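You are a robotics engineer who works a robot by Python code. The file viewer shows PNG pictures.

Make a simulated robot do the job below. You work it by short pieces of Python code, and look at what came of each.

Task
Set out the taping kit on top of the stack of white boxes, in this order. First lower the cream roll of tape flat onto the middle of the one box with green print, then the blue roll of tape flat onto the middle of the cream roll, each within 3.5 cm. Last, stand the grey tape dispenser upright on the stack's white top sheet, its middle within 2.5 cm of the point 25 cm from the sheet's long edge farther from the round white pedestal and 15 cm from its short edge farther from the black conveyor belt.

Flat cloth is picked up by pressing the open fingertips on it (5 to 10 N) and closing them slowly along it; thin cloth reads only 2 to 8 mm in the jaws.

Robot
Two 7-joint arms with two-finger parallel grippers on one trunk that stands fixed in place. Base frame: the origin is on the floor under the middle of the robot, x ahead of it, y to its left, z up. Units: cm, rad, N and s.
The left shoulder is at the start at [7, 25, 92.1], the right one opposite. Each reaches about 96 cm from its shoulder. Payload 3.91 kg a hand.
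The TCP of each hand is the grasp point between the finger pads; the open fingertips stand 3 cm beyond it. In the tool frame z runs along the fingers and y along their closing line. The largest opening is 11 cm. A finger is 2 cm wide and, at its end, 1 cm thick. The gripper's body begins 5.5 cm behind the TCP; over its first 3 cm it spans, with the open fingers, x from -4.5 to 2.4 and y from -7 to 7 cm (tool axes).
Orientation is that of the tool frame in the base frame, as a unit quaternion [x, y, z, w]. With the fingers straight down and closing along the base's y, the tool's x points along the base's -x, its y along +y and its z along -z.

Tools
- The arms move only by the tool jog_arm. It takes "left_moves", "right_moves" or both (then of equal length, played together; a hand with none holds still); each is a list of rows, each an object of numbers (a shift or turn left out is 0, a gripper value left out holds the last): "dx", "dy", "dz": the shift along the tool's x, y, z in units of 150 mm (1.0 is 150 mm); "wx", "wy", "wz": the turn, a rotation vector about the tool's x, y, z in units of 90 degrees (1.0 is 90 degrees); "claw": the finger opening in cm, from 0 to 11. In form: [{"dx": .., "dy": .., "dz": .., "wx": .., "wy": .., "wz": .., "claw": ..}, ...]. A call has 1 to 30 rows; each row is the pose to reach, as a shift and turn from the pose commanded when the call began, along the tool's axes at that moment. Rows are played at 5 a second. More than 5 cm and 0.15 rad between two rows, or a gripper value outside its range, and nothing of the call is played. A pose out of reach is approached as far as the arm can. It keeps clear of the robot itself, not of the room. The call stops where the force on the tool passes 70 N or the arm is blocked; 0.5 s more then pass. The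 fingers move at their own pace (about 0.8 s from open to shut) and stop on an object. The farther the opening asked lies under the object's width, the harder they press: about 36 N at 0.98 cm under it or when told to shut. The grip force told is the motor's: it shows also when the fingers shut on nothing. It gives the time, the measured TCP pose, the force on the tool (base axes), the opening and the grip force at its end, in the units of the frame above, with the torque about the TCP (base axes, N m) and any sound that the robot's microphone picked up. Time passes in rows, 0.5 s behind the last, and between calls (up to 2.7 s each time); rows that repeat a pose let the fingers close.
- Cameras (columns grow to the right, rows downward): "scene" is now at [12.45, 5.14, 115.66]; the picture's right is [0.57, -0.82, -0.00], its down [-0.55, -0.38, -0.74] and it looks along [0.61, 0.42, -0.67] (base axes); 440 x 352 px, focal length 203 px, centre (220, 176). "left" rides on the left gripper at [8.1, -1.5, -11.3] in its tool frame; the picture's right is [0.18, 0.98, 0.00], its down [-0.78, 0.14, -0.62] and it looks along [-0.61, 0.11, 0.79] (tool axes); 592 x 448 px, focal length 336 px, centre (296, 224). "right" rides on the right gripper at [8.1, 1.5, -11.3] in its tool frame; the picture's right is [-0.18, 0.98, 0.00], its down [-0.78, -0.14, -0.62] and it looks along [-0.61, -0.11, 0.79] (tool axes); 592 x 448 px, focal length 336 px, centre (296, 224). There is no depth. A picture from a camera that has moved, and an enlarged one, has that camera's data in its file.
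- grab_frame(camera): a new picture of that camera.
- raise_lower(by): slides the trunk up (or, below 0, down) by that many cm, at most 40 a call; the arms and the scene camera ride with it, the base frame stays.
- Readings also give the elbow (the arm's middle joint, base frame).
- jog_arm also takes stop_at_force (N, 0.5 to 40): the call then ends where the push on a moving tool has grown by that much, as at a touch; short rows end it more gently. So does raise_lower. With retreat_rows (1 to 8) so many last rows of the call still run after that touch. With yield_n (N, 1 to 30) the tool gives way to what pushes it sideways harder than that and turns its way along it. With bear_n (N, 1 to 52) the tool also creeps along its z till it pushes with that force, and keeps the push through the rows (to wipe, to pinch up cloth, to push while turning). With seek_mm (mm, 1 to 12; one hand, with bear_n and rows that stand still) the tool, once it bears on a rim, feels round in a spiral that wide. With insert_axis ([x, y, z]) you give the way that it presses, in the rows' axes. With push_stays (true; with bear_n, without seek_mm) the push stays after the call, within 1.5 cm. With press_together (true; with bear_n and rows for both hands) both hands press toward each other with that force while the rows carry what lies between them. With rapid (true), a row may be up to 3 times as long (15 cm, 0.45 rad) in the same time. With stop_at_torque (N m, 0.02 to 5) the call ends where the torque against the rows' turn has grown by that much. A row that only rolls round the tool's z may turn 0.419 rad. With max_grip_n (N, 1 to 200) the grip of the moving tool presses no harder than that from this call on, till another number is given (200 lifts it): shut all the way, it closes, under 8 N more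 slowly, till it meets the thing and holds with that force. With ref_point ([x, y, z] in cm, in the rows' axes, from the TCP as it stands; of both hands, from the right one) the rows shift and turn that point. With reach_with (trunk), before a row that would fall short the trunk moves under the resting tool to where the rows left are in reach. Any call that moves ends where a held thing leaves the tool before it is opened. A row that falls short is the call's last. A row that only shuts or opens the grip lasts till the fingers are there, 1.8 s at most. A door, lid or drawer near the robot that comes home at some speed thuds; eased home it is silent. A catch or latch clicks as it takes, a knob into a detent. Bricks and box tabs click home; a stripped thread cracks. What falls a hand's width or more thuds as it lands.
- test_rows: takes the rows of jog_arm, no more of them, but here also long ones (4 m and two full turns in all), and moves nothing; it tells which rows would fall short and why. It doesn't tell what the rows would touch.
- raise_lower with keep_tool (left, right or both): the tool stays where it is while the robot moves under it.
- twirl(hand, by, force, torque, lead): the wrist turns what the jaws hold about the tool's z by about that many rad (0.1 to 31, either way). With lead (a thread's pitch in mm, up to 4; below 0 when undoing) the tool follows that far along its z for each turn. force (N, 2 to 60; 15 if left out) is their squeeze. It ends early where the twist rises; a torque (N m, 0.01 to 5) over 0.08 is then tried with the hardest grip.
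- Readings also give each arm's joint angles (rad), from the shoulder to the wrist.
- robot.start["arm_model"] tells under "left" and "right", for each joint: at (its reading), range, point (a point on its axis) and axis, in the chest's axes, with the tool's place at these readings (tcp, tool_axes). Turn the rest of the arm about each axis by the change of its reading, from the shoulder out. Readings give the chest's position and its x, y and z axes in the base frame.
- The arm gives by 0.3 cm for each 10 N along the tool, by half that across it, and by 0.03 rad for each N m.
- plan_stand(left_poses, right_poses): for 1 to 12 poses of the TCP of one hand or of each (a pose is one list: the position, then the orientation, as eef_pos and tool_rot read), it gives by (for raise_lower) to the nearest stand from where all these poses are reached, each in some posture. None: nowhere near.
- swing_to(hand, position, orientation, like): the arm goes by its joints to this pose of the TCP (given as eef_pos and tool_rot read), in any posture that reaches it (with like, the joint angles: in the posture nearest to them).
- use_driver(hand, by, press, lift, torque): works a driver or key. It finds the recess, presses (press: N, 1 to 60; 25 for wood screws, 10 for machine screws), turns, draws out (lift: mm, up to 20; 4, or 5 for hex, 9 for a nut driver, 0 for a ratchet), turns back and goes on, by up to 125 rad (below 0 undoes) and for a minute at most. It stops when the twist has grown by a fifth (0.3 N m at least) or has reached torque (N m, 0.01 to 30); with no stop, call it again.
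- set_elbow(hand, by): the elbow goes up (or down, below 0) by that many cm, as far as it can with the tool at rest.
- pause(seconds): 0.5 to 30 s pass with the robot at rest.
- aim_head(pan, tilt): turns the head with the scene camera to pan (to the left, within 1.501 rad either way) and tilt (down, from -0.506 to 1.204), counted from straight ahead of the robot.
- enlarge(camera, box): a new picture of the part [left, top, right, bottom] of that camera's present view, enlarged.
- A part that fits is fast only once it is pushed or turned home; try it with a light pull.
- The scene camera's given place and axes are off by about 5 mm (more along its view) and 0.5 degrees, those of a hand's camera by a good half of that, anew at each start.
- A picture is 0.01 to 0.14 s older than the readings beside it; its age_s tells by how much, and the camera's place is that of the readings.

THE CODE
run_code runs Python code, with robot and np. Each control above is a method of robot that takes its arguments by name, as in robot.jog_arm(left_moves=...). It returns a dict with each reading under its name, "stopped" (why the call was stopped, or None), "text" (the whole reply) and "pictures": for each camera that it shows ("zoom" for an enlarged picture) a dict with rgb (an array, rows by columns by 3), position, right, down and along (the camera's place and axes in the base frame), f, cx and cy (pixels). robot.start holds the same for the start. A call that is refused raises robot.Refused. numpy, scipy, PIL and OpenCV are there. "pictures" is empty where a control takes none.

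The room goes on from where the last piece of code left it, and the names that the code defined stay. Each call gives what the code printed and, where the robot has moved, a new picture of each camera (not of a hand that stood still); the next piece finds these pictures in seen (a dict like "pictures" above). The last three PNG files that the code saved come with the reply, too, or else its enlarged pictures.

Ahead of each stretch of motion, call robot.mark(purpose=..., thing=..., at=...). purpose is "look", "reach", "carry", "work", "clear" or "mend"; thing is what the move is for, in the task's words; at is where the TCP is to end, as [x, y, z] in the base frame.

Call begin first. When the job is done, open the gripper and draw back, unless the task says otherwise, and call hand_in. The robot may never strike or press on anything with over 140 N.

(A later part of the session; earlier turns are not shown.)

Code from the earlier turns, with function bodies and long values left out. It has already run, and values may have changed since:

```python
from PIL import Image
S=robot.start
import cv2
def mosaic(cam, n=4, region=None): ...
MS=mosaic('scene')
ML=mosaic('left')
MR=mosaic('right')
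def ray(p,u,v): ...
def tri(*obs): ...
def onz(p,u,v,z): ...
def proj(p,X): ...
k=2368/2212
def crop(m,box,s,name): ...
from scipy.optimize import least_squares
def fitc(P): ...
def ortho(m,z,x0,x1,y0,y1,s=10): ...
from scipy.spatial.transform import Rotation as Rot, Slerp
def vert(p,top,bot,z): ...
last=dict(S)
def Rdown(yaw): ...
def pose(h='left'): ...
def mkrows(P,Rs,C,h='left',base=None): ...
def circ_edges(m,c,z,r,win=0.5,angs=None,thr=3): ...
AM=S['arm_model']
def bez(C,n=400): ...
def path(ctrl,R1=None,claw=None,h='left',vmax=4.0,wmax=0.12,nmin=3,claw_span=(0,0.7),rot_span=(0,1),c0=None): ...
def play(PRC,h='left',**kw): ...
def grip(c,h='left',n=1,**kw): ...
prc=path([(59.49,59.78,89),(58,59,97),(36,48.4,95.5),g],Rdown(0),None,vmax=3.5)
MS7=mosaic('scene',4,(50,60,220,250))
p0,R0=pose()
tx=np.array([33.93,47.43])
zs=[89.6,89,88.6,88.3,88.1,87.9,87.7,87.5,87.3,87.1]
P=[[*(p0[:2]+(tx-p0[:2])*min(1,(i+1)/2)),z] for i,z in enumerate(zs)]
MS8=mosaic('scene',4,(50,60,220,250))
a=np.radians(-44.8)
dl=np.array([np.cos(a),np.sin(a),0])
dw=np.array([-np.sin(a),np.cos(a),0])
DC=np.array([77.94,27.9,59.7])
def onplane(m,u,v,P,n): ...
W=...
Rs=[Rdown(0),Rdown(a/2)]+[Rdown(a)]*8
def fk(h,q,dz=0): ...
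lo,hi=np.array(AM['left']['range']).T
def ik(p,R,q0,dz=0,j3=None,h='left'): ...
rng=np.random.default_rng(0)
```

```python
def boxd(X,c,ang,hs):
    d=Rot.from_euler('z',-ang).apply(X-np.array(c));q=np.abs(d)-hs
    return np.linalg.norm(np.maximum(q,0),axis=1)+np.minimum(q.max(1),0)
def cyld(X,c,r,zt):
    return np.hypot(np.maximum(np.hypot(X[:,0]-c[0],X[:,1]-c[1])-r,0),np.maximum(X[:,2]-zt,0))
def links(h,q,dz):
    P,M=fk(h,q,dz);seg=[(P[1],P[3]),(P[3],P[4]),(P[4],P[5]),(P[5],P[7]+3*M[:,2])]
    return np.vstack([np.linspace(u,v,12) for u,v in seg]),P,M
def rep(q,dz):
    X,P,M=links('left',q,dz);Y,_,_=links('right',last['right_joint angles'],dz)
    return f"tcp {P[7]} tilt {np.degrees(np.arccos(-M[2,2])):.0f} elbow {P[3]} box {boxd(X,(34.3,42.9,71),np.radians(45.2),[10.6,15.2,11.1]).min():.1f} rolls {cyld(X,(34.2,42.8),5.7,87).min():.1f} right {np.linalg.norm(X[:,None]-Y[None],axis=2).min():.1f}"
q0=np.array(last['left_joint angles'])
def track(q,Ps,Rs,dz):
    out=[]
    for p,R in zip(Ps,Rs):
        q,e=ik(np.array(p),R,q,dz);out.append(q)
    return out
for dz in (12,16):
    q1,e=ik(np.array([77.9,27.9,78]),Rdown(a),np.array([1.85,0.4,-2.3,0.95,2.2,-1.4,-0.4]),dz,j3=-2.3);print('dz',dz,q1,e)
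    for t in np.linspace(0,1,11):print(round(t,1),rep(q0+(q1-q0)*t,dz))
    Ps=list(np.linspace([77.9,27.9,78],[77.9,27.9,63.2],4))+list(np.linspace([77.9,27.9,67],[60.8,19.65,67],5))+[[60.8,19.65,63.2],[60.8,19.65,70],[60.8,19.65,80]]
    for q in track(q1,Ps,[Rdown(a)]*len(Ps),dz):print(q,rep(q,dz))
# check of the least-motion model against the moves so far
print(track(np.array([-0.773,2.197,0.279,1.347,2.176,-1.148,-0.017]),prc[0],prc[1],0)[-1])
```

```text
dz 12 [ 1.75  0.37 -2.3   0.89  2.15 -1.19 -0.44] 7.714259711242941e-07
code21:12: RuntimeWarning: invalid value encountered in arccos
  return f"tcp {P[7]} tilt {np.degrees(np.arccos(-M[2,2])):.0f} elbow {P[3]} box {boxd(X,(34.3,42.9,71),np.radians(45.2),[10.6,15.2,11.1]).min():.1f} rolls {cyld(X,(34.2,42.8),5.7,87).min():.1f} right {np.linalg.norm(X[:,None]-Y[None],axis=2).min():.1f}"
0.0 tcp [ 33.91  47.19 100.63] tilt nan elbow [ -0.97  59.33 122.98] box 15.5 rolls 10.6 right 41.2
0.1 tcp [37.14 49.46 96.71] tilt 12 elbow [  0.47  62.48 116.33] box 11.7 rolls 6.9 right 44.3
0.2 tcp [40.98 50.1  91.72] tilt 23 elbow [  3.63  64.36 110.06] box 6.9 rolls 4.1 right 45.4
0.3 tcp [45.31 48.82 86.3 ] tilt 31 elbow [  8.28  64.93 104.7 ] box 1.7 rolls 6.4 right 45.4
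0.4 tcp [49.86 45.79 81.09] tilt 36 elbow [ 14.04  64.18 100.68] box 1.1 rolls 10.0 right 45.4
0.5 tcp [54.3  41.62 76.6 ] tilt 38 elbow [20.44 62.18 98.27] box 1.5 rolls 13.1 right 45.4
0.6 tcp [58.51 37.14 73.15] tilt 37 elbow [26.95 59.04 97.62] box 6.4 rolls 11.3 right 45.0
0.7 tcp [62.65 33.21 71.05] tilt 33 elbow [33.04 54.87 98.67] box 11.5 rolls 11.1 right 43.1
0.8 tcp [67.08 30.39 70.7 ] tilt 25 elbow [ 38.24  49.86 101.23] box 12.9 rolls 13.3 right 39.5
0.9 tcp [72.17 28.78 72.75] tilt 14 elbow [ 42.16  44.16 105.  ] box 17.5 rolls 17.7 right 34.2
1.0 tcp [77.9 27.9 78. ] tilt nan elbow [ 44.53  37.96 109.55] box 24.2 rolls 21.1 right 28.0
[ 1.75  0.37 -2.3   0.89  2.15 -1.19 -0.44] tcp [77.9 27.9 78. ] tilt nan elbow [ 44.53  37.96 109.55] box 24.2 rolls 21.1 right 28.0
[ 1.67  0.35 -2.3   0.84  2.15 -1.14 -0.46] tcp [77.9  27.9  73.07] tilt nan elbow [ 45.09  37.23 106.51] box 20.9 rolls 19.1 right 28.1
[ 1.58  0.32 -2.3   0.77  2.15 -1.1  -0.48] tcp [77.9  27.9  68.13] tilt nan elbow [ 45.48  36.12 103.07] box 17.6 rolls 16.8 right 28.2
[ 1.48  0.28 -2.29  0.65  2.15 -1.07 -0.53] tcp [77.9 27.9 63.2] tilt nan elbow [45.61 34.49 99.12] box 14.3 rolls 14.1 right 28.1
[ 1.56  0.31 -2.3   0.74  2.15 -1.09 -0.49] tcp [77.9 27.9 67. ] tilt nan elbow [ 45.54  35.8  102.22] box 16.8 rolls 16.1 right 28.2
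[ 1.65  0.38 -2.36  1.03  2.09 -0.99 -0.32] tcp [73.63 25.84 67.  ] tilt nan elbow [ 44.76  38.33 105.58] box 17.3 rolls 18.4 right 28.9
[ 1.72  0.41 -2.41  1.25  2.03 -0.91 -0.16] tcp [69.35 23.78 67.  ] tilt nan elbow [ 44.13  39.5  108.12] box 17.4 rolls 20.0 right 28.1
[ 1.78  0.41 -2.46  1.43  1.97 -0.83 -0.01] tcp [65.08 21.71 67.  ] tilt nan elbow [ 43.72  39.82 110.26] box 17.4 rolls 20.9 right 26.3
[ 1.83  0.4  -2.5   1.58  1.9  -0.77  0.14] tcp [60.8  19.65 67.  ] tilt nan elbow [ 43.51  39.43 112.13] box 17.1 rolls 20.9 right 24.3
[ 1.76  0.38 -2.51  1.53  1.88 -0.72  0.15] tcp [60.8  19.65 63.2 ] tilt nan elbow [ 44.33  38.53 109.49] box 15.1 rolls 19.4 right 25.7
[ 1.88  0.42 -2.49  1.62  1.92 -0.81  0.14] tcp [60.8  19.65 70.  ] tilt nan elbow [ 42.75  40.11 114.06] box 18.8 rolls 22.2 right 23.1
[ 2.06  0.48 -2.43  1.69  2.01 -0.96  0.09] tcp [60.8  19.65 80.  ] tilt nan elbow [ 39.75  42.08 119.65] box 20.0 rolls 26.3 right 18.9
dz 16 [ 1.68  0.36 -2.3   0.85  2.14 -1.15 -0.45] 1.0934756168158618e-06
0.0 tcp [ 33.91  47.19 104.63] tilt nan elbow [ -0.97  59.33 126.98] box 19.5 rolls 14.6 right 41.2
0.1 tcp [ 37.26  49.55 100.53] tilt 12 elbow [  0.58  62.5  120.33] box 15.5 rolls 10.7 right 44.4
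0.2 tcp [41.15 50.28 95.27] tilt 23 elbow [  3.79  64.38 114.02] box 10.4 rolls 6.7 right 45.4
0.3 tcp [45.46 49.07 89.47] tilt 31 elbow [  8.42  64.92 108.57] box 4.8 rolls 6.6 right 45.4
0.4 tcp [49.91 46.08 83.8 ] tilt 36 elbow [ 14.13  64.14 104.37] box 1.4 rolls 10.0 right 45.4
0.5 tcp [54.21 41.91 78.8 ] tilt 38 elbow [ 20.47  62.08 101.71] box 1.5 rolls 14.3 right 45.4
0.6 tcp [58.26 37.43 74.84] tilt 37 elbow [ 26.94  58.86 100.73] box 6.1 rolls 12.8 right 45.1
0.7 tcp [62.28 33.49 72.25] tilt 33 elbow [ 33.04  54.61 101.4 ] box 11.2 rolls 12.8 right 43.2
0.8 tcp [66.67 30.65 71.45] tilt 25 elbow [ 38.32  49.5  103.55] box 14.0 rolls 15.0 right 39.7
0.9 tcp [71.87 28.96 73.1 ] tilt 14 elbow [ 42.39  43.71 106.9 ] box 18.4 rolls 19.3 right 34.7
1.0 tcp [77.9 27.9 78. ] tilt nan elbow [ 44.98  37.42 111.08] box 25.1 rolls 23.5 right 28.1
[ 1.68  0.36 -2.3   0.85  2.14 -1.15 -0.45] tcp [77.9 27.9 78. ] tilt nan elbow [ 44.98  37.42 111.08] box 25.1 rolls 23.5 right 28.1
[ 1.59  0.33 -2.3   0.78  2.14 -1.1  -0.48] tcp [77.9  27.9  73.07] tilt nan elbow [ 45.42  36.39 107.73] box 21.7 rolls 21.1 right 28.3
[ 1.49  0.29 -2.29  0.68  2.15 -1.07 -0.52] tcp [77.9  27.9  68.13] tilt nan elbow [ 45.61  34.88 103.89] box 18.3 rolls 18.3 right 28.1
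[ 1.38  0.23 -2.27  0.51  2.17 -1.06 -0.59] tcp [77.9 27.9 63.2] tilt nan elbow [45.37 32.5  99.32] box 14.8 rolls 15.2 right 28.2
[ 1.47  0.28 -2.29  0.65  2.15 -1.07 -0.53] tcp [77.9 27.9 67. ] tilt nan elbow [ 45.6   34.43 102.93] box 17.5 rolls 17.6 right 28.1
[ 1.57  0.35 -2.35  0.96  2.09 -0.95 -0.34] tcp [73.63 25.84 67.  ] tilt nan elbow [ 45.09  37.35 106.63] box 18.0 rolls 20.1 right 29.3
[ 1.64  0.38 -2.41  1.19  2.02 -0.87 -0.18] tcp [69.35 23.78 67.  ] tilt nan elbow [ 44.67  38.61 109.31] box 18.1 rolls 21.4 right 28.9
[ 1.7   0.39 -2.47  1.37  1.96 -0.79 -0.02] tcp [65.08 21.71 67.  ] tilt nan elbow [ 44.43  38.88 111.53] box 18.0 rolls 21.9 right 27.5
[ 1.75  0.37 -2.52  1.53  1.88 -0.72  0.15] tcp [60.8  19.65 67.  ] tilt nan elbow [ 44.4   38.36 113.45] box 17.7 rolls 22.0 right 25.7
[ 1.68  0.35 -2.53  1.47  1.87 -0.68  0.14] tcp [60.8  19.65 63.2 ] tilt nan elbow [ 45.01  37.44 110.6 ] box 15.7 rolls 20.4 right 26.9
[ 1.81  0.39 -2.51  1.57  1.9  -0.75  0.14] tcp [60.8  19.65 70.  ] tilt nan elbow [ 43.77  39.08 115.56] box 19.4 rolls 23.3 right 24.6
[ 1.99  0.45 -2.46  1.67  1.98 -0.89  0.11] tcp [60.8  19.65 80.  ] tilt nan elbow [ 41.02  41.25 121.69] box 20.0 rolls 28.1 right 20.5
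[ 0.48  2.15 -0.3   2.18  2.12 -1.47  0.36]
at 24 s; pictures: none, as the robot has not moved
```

```python
import warnings;warnings.filterwarnings('ignore')
HP=np.array([[x,y,z] for x,ys,z in [(0,(-6.5,6.5),3),(0,(-7,7),-2),(-4.5,(-7,7),-5.5),(2.4,(-7,7),-5.5),(11,(-4,1),-10),(7,(-4,1),-9),(12,(-4,1),-14)] for y in ys])
def evalp(q0,q1,dz):
    arm=[];hand=[];T=[];til=[]
    for t in np.linspace(0,1,31):
        X,P,M=links('left',q0+(q1-q0)*t,dz);H=HP@M.T+P[7];T.append(P[7]);til.append(np.degrees(np.arccos(min(1,-M[2,2]))))
        f=lambda X:min(boxd(X,(34.3,42.9,71),np.radians(45.2),[10.6,15.2,11.1]).min(),cyld(X,(34.2,42.8),5.7,87).min(),X[:,2].min()-71)
        arm.append(f(X[:36]));hand.append(f(H))
    T=np.array(T);u=(T[-1]-T[0])/np.linalg.norm(T[-1]-T[0]);dev=np.linalg.norm(np.cross(T-T[0],u),axis=1).max()
    return f"arm {min(arm):.1f} hand {min(hand):.1f} dev {dev:.1f} sink {min(T[0,2],T[-1,2])-T[:,2].min():.1f} tilt {max(til):.0f}"
for dz in (14,):
  for lift in (0,6):
    qs,_=ik(pose()[0]+[0,0,dz+lift],Rdown(0),q0,dz)
    for end in ([77.9,27.9,84],[77.9,27.9,90],[77.9,27.9,96],[72,32,88],[72,32,94],[66,38,94]):
      for j3 in (-2.3,-1.9):
        q1,e=ik(np.array(end),Rdown(a),np.array([1.85,0.4,-2.3,0.95,2.2,-1.4,-0.4]),dz,j3=j3)
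        print(dz,lift,end,q1,evalp(qs,q1,dz))
```

```text
14 0 [77.9, 27.9, 84] [ 1.81  0.38 -2.3   0.91  2.17 -1.24 -0.44] arm 13.4 hand -1.5 dev 14.1 sink 8.7 tilt 39
14 0 [77.9, 27.9, 84] [ 1.66  0.46 -1.9   0.91  1.82 -1.4  -0.37] arm 14.1 hand 2.0 dev 13.5 sink 5.7 tilt 30
14 0 [77.9, 27.9, 90] [ 1.9   0.38 -2.3   0.91  2.2  -1.32 -0.45] arm 15.0 hand 2.0 dev 15.0 sink 10.9 tilt 39
14 0 [77.9, 27.9, 90] [ 1.75  0.46 -1.9   0.91  1.85 -1.48 -0.37] arm 15.8 hand 3.9 dev 14.1 sink 7.9 tilt 30
14 0 [77.9, 27.9, 96] [ 1.97  0.36 -2.3   0.87  2.23 -1.41 -0.47] arm 16.3 hand 4.9 dev 16.2 sink 13.8 tilt 39
14 0 [77.9, 27.9, 96] [ 1.83  0.44 -1.9   0.87  1.89 -1.56 -0.39] arm 17.0 hand 5.8 dev 14.9 sink 10.7 tilt 31
14 0 [72, 32, 88] [ 1.96  0.58 -2.3   1.22  2.08 -1.24 -0.34] arm 16.0 hand 3.6 dev 11.0 sink 6.7 tilt 35
14 0 [72, 32, 88] [ 1.76  0.67 -1.9   1.22  1.79 -1.43 -0.27] arm 17.4 hand 3.7 dev 10.8 sink 4.4 tilt 26
14 0 [72, 32, 94] [ 2.05  0.57 -2.3   1.21  2.12 -1.33 -0.36] arm 17.7 hand 3.9 dev 12.1 sink 9.2 tilt 35
14 0 [72, 32, 94] [ 1.85  0.66 -1.9   1.21  1.83 -1.51 -0.28] arm 19.1 hand 6.1 dev 11.4 sink 6.9 tilt 27
14 0 [66, 38, 94] [ 2.13  0.79 -2.3   1.43  2.01 -1.34 -0.33] arm 19.3 hand 4.0 dev 10.0 sink 7.0 tilt 30
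14 0 [66, 38, 94] [ 1.9   0.88 -1.9   1.43  1.79 -1.53 -0.27] arm 20.9 hand 6.2 dev 9.3 sink 5.0 tilt 23
14 6 [77.9, 27.9, 84] [ 1.81  0.38 -2.3   0.91  2.17 -1.24 -0.44] arm 14.3 hand -0.3 dev 14.4 sink 7.4 tilt 41
14 6 [77.9, 27.9, 84] [ 1.66  0.46 -1.9   0.91  1.82 -1.4  -0.37] arm 14.5 hand 3.1 dev 15.3 sink 4.7 tilt 32
14 6 [77.9, 27.9, 90] [ 1.9   0.38 -2.3   0.91  2.2  -1.32 -0.45] arm 16.0 hand 3.5 dev 15.3 sink 9.4 tilt 42
14 6 [77.9, 27.9, 90] [ 1.75  0.46 -1.9   0.91  1.85 -1.48 -0.37] arm 16.2 hand 6.4 dev 15.7 sink 6.5 tilt 33
14 6 [77.9, 27.9, 96] [ 1.97  0.36 -2.3   0.87  2.23 -1.41 -0.47] arm 17.3 hand 6.7 dev 16.6 sink 12.0 tilt 42
14 6 [77.9, 27.9, 96] [ 1.83  0.44 -1.9   0.87  1.89 -1.56 -0.39] arm 17.2 hand 8.4 dev 16.4 sink 9.1 tilt 34
14 6 [72, 32, 88] [ 1.96  0.58 -2.3   1.22  2.08 -1.24 -0.34] arm 17.3 hand 5.6 dev 11.5 sink 5.4 tilt 37
14 6 [72, 32, 88] [ 1.76  0.67 -1.9   1.22  1.79 -1.43 -0.27] arm 18.2 hand 5.5 dev 12.5 sink 3.3 tilt 29
14 6 [72, 32, 94] [ 2.05  0.57 -2.3   1.21  2.12 -1.33 -0.36] arm 19.0 hand 5.8 dev 12.5 sink 7.5 tilt 38
14 6 [72, 32, 94] [ 1.85  0.66 -1.9   1.21  1.83 -1.51 -0.28] arm 19.7 hand 8.2 dev 13.0 sink 5.3 tilt 29
14 6 [66, 38, 94] [ 2.13  0.79 -2.3   1.43  2.01 -1.34 -0.33] arm 20.7 hand 6.0 dev 10.4 sink 5.5 tilt 33
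14 6 [66, 38, 94] [ 1.9   0.88 -1.9   1.43  1.79 -1.53 -0.27] arm 21.9 hand 8.0 dev 10.8 sink 3.6 tilt 25
at 24 s; pictures: none, as the robot has not moved
```

```python
dz=15
for end in ([66,38,94],[64,40,95],[64,42,96],[62,42,97]):
  for j3 in (-2.05,-1.9):
    q1,e=ik(np.array(end),Rdown(a),np.array([1.85,0.4,-2.3,0.95,2.2,-1.4,-0.4]),dz,j3=j3)
    Ps=list(np.linspace(end,[77.9,27.9,72],8))+[[77.9,27.9,63.2]]
    qq=track(q1,Ps,[Rdown(a)]*len(Ps),dz)[-1]
    print(end,q1,evalp(q0,q1,dz),'|',qq,rep(qq,dz))
robot.mark(purpose='clear',thing='blue roll of tape',at=[34.2,47.5,103.4])
grip(5.5)
r=robot.raise_lower(by=15);last.update(r);print(r['text'])
MS9=mosaic('scene',4);Image.fromarray(MS9['rgb']).save('ms9.png')
M9=mosaic('left',2);Image.fromarray(M9['rgb']).save('m9.png')
```

```text
[66, 38, 94] [ 1.97  0.86 -2.05  1.44  1.85 -1.44 -0.28] arm 21.2 hand 6.7 dev 9.1 sink 5.2 tilt 26 | [ 1.34  0.28 -2.01  0.55  1.89 -1.13 -0.54] tcp [77.9 27.9 63.2] tilt nan elbow [44.79 34.26 97.56] box 12.8 rolls 13.0 right 29.9
[66, 38, 94] [ 1.88  0.88 -1.9   1.44  1.78 -1.51 -0.27] arm 21.6 hand 6.9 dev 9.1 sink 4.5 tilt 23 | [ 1.32  0.29 -1.89  0.55  1.78 -1.16 -0.53] tcp [77.9 27.9 63.2] tilt nan elbow [44.48 34.6  96.72] box 12.0 rolls 12.1 right 30.6
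[64, 40, 95] [ 2.01  0.92 -2.05  1.49  1.84 -1.47 -0.29] arm 22.0 hand 6.6 dev 8.7 sink 5.1 tilt 24 | [ 1.34  0.28 -2.    0.55  1.89 -1.13 -0.54] tcp [77.9 27.9 63.2] tilt nan elbow [44.78 34.28 97.52] box 12.8 rolls 12.9 right 30.0
[64, 40, 95] [ 1.91  0.95 -1.9   1.49  1.77 -1.54 -0.27] arm 22.5 hand 6.8 dev 8.6 sink 4.4 tilt 22 | [ 1.31  0.29 -1.89  0.55  1.78 -1.16 -0.53] tcp [77.9 27.9 63.2] tilt nan elbow [44.48 34.61 96.7 ] box 12.0 rolls 12.1 right 30.6
[64, 42, 96] [ 2.02  0.94 -2.05  1.46  1.84 -1.5  -0.33] arm 22.6 hand 6.7 dev 8.8 sink 5.6 tilt 24 | [ 1.34  0.28 -2.    0.55  1.89 -1.13 -0.54] tcp [77.9 27.9 63.2] tilt nan elbow [44.78 34.28 97.52] box 12.8 rolls 12.9 right 30.0
[64, 42, 96] [ 1.93  0.97 -1.9   1.46  1.77 -1.56 -0.32] arm 23.1 hand 7.0 dev 8.7 sink 4.9 tilt 21 | [ 1.32  0.29 -1.89  0.55  1.78 -1.16 -0.53] tcp [77.9 27.9 63.2] tilt nan elbow [44.48 34.6  96.72] box 12.0 rolls 12.1 right 30.6
[62, 42, 97] [ 2.06  0.99 -2.05  1.54  1.83 -1.52 -0.3 ] arm 23.2 hand 6.8 dev 8.5 sink 5.6 tilt 23 | [ 1.34  0.28 -2.    0.55  1.89 -1.13 -0.53] tcp [77.9 27.9 63.2] tilt nan elbow [44.77 34.29 97.51] box 12.8 rolls 12.9 right 30.0
[62, 42, 97] [ 1.96  1.01 -1.9   1.54  1.77 -1.58 -0.29] arm 23.6 hand 7.0 dev 8.3 sink 4.9 tilt 21 | [ 1.32  0.29 -1.89  0.55  1.78 -1.16 -0.53] tcp [77.9 27.9 63.2] tilt nan elbow [44.48 34.6  96.72] box 12.0 rolls 12.1 right 30.6
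t: 25.0
left_eef_pos: [33.96, 47.41, 88.38]
left_tool_rot: [-0.002, 1.0, 0.0, -0.001]
left_contact_force: [-0.4, -0.5, -0.4]
left_mean force: [0.15, 0.02, -0.07]
left_torque: [0.01, 0.0, 0.01]
left_grip_width: 5.47
left_finger_force: 0.0
left_joint angles: [0.497, 2.122, -0.34, 2.215, 2.082, -1.452, 0.389]
left_elbow: [-0.64, 59
t: 27.4
left_eef_pos: [34.2, 47.45, 103.27]
left_tool_rot: [-0.002, 1.0, 0.0, -0.001]
left_contact_force: [0.8, -0.3, 0.2]
left_torque: [-0.01, -0.02, -0.02]
left_grip_width: 5.47
left_finger_force: 0.1
left_joint angles: [0.496, 2.121, -0.34, 2.215, 2.08, -1.452, 0.391]
left_elbow: [-0.91, 59.56, 125.76]
right_eef_pos: [49.25, 9.36, 116.54]
right_tool_rot: [0.0, 1.0, 0.0, -0.001]
right_contact_force: [-0.4, -0.2, -0.8]
right_torque: [0.02, 0.03, 0.0]
right_grip_width: 11.0
right_finger_force: 0.2
right_joint angles: [1.991, 0.065, -1.332, 1.415, -1.178, 1.876, -1.677]
right_elbow: [43.4, -25.68, 123.8]
trunk travel left (down, up): [-50.6, 43.4]
chest position: [0.34, 0.27, 107.04]
chest axes: [[1.0, 0.0, -0.0029], [0.0, 1.0, -0.0021], [0.0029, 0.0021, 1.0]]
head pan, tilt: [0.604, 0.733]
at 27 s; pictures: scene, right, left, ms9.png, m9.png
```

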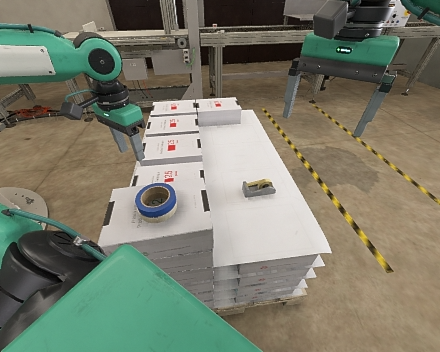

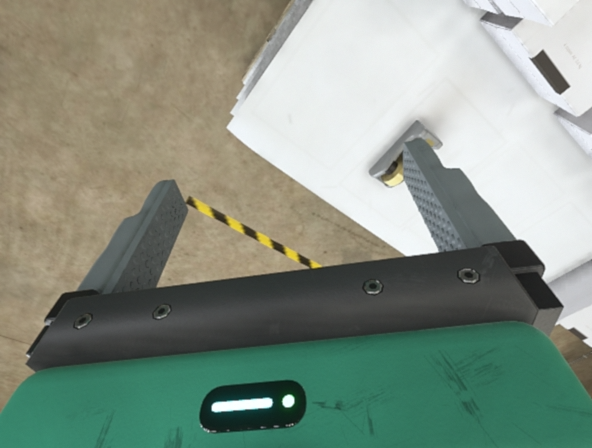

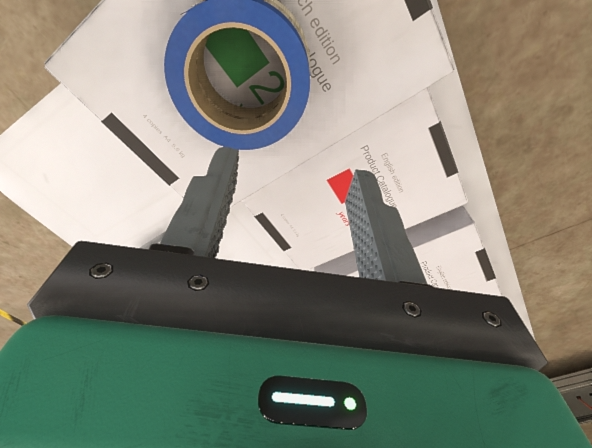

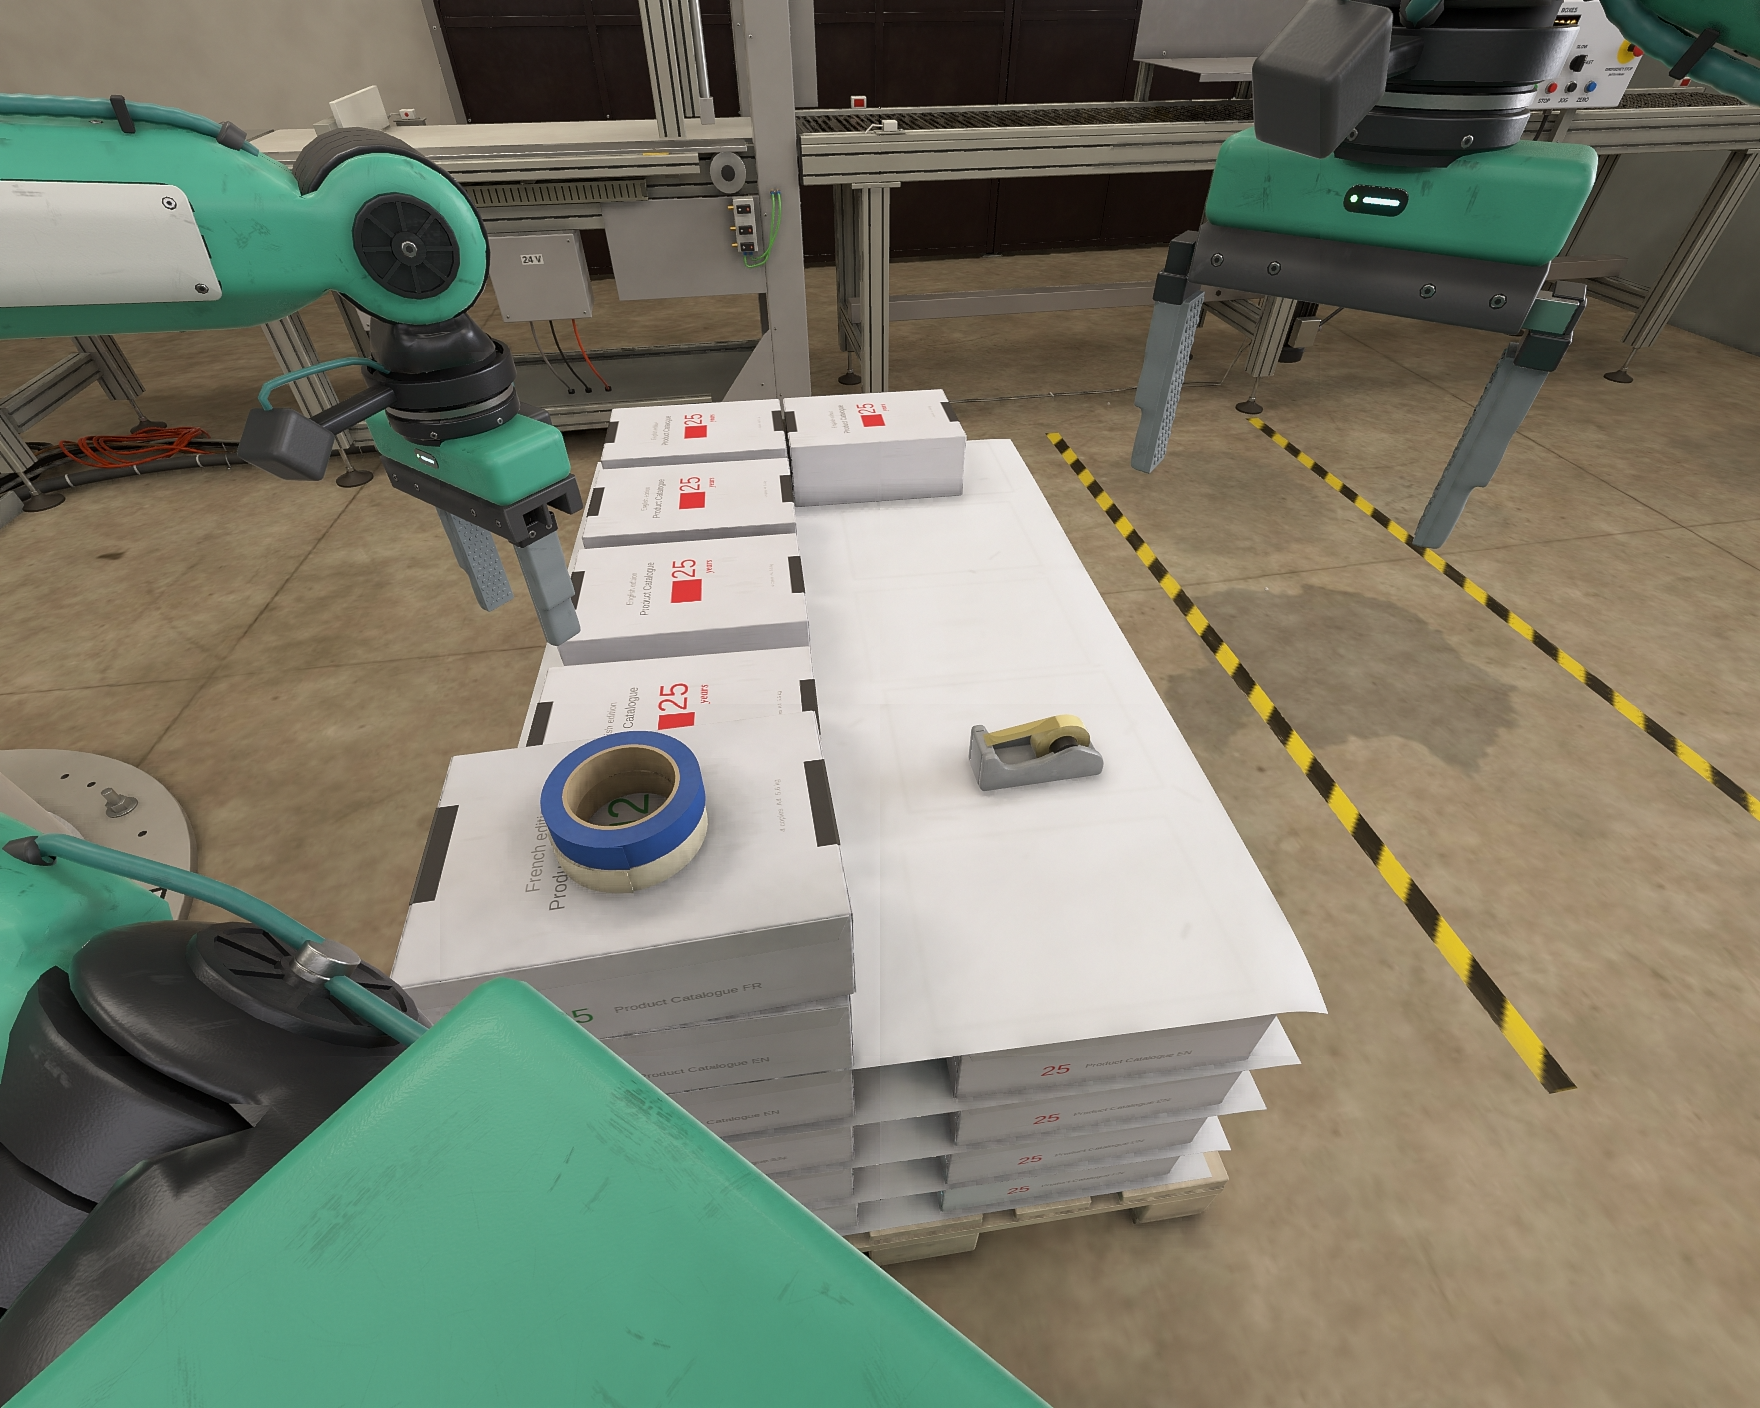

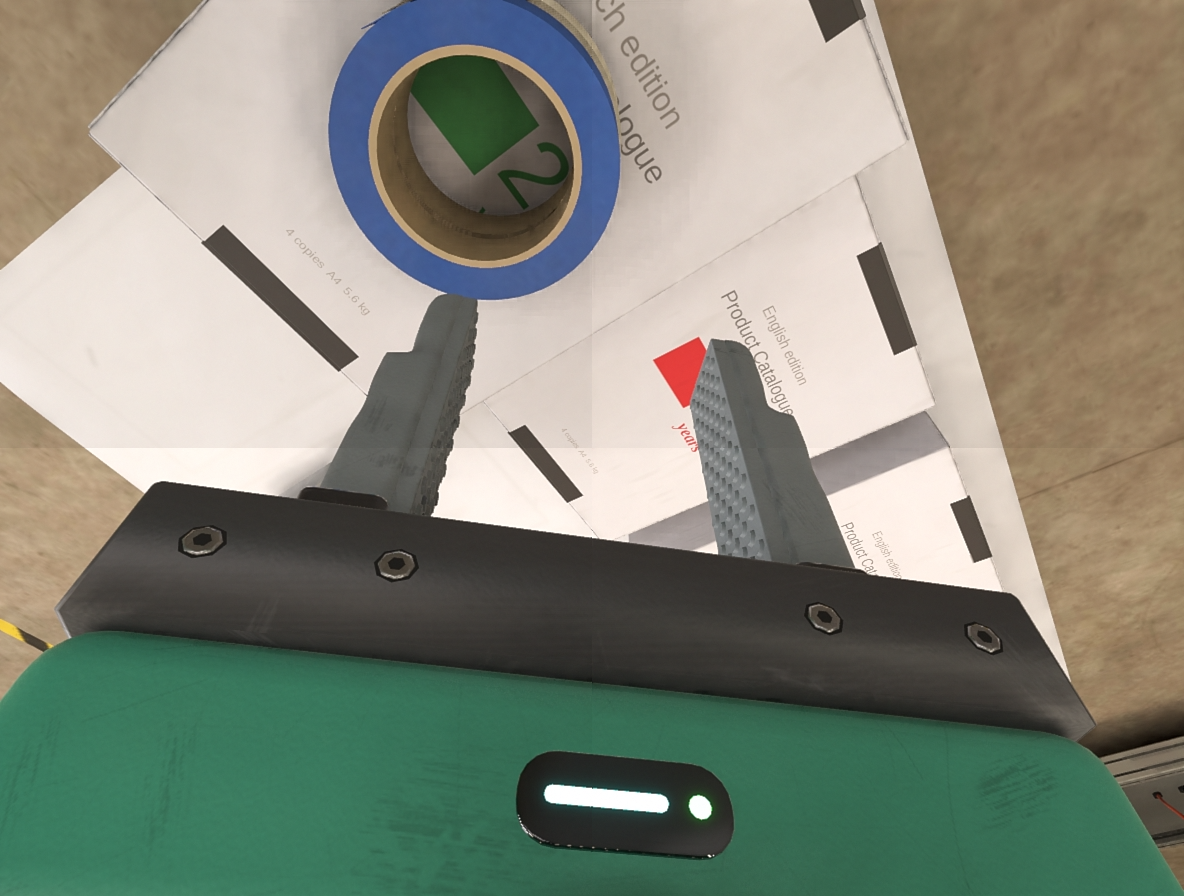

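```python
MR9=mosaic('right',2);Image.fromarray(MR9['rgb']).save('mr9.png')
robot.mark(purpose='reach',thing='grey tape dispenser',at=[64,40,95])
r=robot.swing_to(hand='left',position=[64,40,95],orientation=[float(x) for x in Rdown(a).as_quat()],like=[1.93,0.945,-1.93,1.49,1.78,-1.53,-0.27]);last.update(r);print(r['text'])
M10=mosaic('left',2);Image.fromarray(M10['rgb']).save('m10.png')
```

```text
t: 31.1
left_eef_pos: [63.98, 39.94, 95.06]
left_tool_rot: [0.38, 0.925, -0.001, -0.001]
left_contact_force: [0.3, 0.0, 0.3]
left_torque: [0.03, -0.04, 0.0]
left_grip_width: 5.47
left_finger_force: 0.1
left_joint angles: [1.885, 0.956, -1.847, 1.504, 1.749, -1.566, -0.257]
left_elbow: [30.76, 56.64, 114.33]
right_eef_pos: [49.22, 9.27, 116.64]
right_tool_rot: [0.0, 1.0, 0.0, -0.001]
right_contact_force: [-0.3, 0.7, -0.8]
right_torque: [-0.01, 0.02, -0.01]
right_grip_width: 11.0
right_finger_force: 0.0
right_joint angles: [1.993, 0.065, -1.332, 1.421, -1.176, 1.876, -1.672]
right_elbow: [43.22, -25.61, 123.92]
trunk travel left (down, up): [-50.6, 43.4]
chest position: [0.47, 0.15, 107.07]
chest axes: [[1.0, 0.0, -0.0041], [0.0, 1.0, -0.0017], [0.0041, 0.0017, 1.0]]
head pan, tilt: [0.604, 0.733]
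at 31 s; pictures: scene, left, mr9.png, m10.png
```

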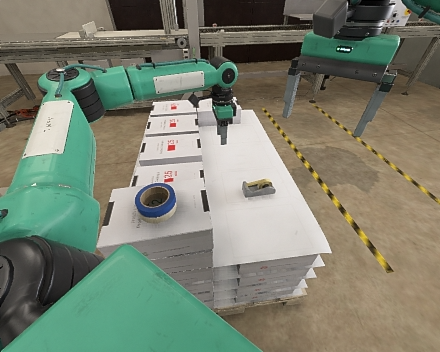

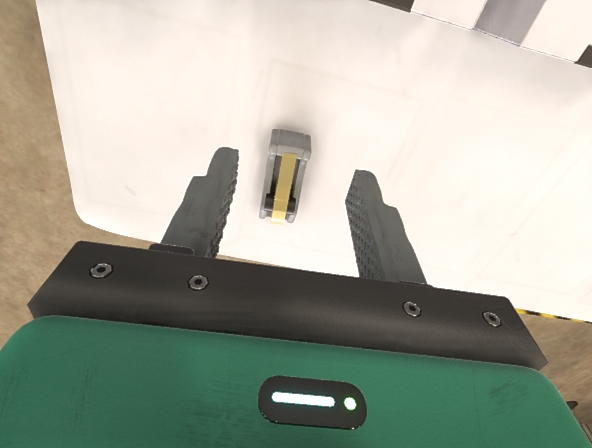

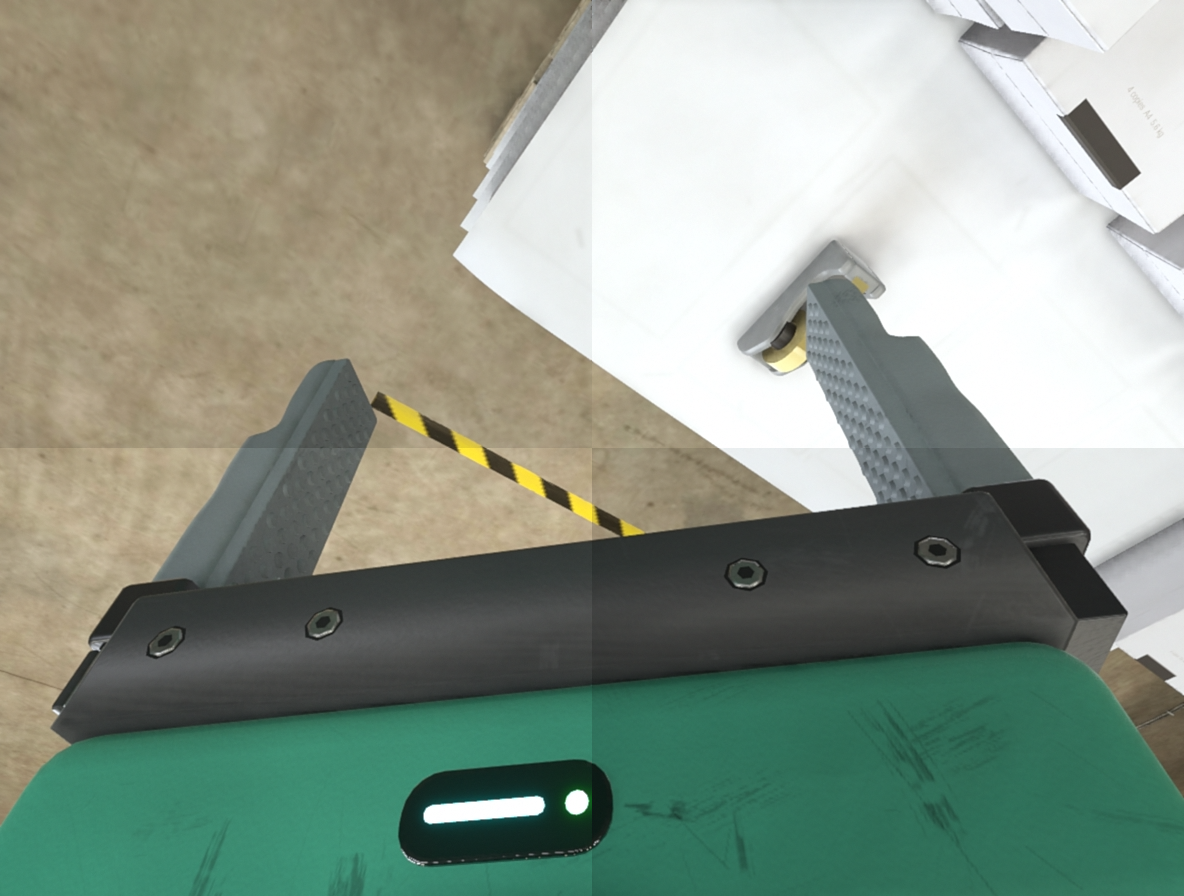

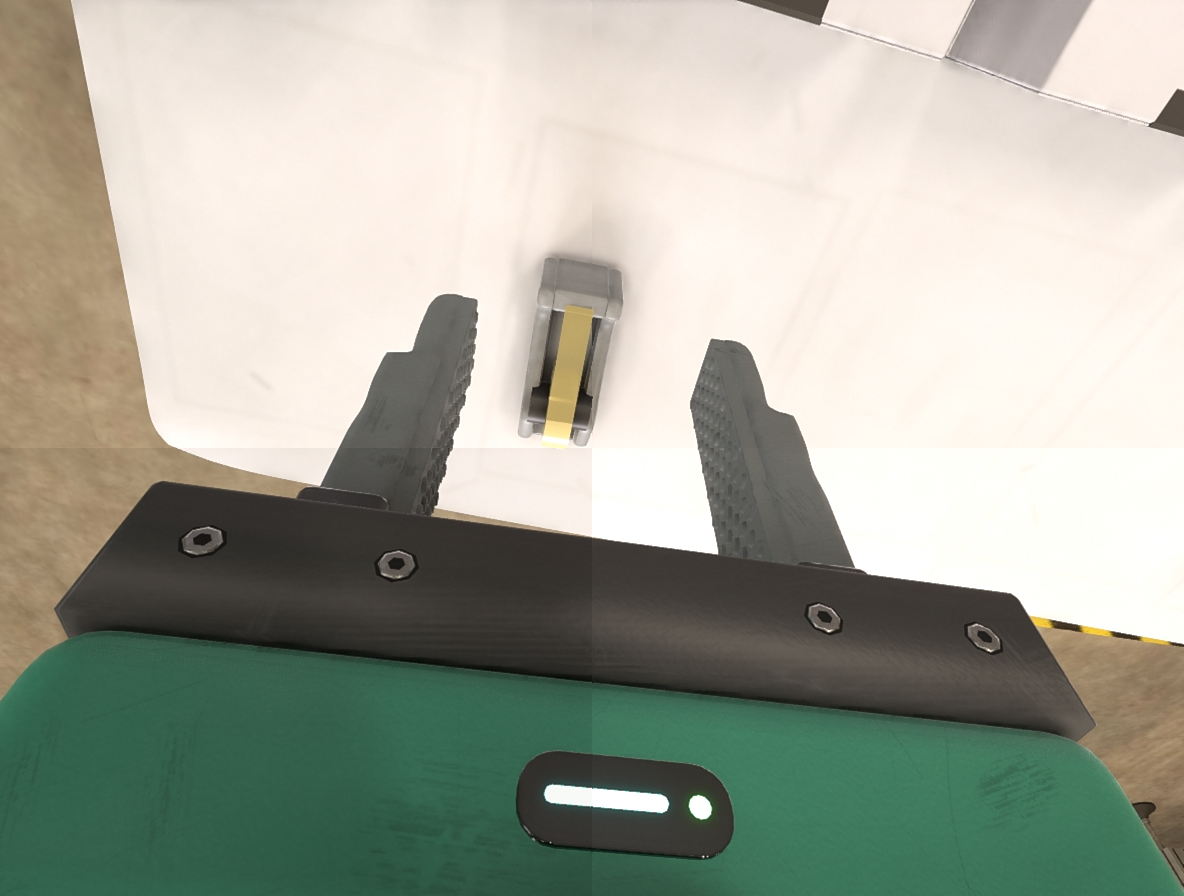

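```python
print('smudge',*tri((M10,262,380),(MS,1229,836),(MR,1079*k,562*k),(MS9,1187,932),(MR9,580,238)))
print('smudge L-R',*tri((M10,262,380),(MR,1079*k,562*k)))
print('disp corner',*tri((M10,546,258),(MS,993,695),(MR9,835,240),(MS9,981,792)))
th=np.radians(41.7);U=np.array([np.cos(th),np.sin(th)]);N=np.array([-np.sin(th),np.cos(th)])
def un(m,q,z,s=1):
    X=onz(m,q[0]*s,q[1]*s,z)[:2];return np.array([X@U,X@N])
for z in (59.8,):
    print(' L10 near',[un(M10,q,z) for q in [(72,0),(110,205),(147,400)]])
    print(' L10 right',[un(M10,q,z) for q in [(310,485),(440,510),(1030,616),(1184,642)]])
    print(' L9 near',[un(M9,q,z) for q in [(120,167),(0,270)]],'right',[un(M9,q,z) for q in [(0,382),(145,490)]])
    print(' S near',[un(MS,q,z) for q in [(850,979),(975,965),(1150,944),(1320,923),(1395,923)]])
    print(' S right',[un(MS,q,z) for q in [(1019,365),(1140,535),(1258,703),(1320,793)]])
    print(' R near',[un(MR,q,z,k) for q in [(1216,0),(1106,155),(873,488),(796,597)]])
    print(' R right',[un(MR,q,z,k) for q in [(1360,976),(1138,837),(920,698)]])
    print(' R9 near',[un(MR9,q,z) for q in [(626,0),(592,50),(480,215)]],'right',[un(MR9,q,z) for q in [(592,356),(722,448),(812,511)]])
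    print(' L left',[un(ML,q,z,k) for q in [(1578,0),(1843,837),(1935,1125)]])
F=[onz(M10,*q,z) for q,z in [((545,258),60.2),((622,269),60.2),((518,436),62.6),((588,445),62.6)]]
print(np.array(F),np.mean(F,0),np.linalg.norm(F[0]-F[1]),np.linalg.norm(F[2]-F[3]))
d=(F[2]+F[3]-F[0]-F[1])/2;print(np.linalg.norm(d[:2]),np.degrees(np.arctan2(d[1],d[0])))
```

```text
smudge [66.16  5.25 59.64] [0.27, 0.31, 0.33, 0.24, 0.36]
smudge L-R [66.29  4.93 58.83] [0.01, 0.01]
disp corner [70.85 31.07 59.83] [0.05, 0.18, 0.32, 0.17]
 L10 near [array([ 43.89, -15.41]), array([ 43.81, -27.51]), array([ 43.77, -44.07])]
 L10 right [array([ 56.86, -50.46]), array([ 68.78, -50.71]), array([132.66, -50.92]), array([152.34, -50.73])]
 L9 near [array([ 43.69, -22.37]), array([ 43.69, -38.72])] right [array([ 50.21, -49.85]), array([ 66.35, -49.92])]
 S near [array([43.79, -6.04]), array([ 43.77, -15.52]), array([ 43.86, -29.3 ]), array([ 43.99, -43.29]), array([ 43.27, -49.16])]
 S right [array([165.29, -49.87]), array([102.63, -50.36]), array([ 69.15, -50.46]), array([ 56.83, -50.38])]
 R near [array([ 43.33, -20.01]), array([ 43.27, -26.23]), array([ 43.24, -42.82]), array([ 43.2 , -49.56])]
 R right [array([ 81.31, -50.74]), array([ 64.63, -50.74]), array([ 50.73, -50.63])]
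 R9 near [array([ 43.19, -21.61]), array([ 43.19, -26.26]), array([ 43.18, -44.59])] right [array([ 62.11, -50.46]), array([ 83.53, -50.82]), array([101.14, -51.03])]
 L left [array([76.03, 31.24]), array([124.88,  31.22]), array([156.  ,  31.26])]
[[70.74 31.09 60.2 ]
 [74.53 35.17 60.2 ]
 [80.84 20.95 62.6 ]
 [84.81 25.13 62.6 ]] [77.73 28.08 61.4 ] 5.569400037941569 5.762750554704897
14.344903888581275 -44.731487374777764
at 31 s; pictures: none, as the robot has not moved
```

```python
TG=58.5*U-25.5*N;print(TG)
g=(77.9,27.9,72)
prc=path([(76,29.5,84),g],Rdown(a),9.5)
t=robot.test_rows(left_moves=mkrows(prc[0]+[[77.9,27.9,63.0],[77.9,27.9,67],[*TG,67],[*TG,62.5]],prc[1]+[Rdown(a)]*4,prc[2]+[9.5]*4));print(t['text'])
assert t['text'].startswith('every')
robot.mark(purpose='reach',thing='grey tape dispenser',at=[77.9,27.9,63.4])
r=play(prc)
print(rep(np.array(last['left_joint angles']),15))
M11=mosaic('left',2);Image.fromarray(M11['rgb']).save('m11.png')
MS11=mosaic('scene',4,(110,88,330,264));crop(MS11,(440,352,1320,1056),2,'ms11.png')
```

```text
[60.64 19.88]
every row is in reach
t: 34.0
left_eef_pos: [78.02, 27.78, 72.05]
left_tool_rot: [0.382, 0.924, 0.0, 0.002]
left_contact_force: [0.2, -0.3, -0.2]
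left_torque: [0.0, 0.0, -0.01]
left_grip_width: 9.61
left_finger_force: 0.1
left_joint angles: [1.45, 0.417, -1.838, 0.812, 1.709, -1.26, -0.394]
left_elbow: [44.01, 39.6, 102.31]
right_eef_pos: [49.22, 9.28, 116.66]
right_tool_rot: [0.0, 1.0, 0.0, -0.001]
right_contact_force: [0.8, 0.3, 0.0]
right_torque: [-0.03, 0.0, -0.02]
right_grip_width: 11.0
right_finger_force: 0.1
right_joint angles: [1.993, 0.065, -1.332, 1.424, -1.176, 1.874, -1.67]
right_elbow: [43.5, -25.25, 123.75]
left joints allow a turn about the tool's z of: [2.443, -3.491]
trunk travel left (down, up): [-50.6, 43.4]
chest position: [0.44, 0.25, 107.29]
chest axes: [[1.0, 0.0, -0.0047], [0.0, 1.0, -0.0012], [0.0047, 0.0012, 1.0]]
head pan, tilt: [0.604, 0.733]
tcp [77.67 27.74 72.29] tilt nan elbow [ 44.08  39.32 102.13] box 17.2 rolls 15.8 right 31.9
at 34 s; pictures: scene, left, m11.png, ms11.png
```

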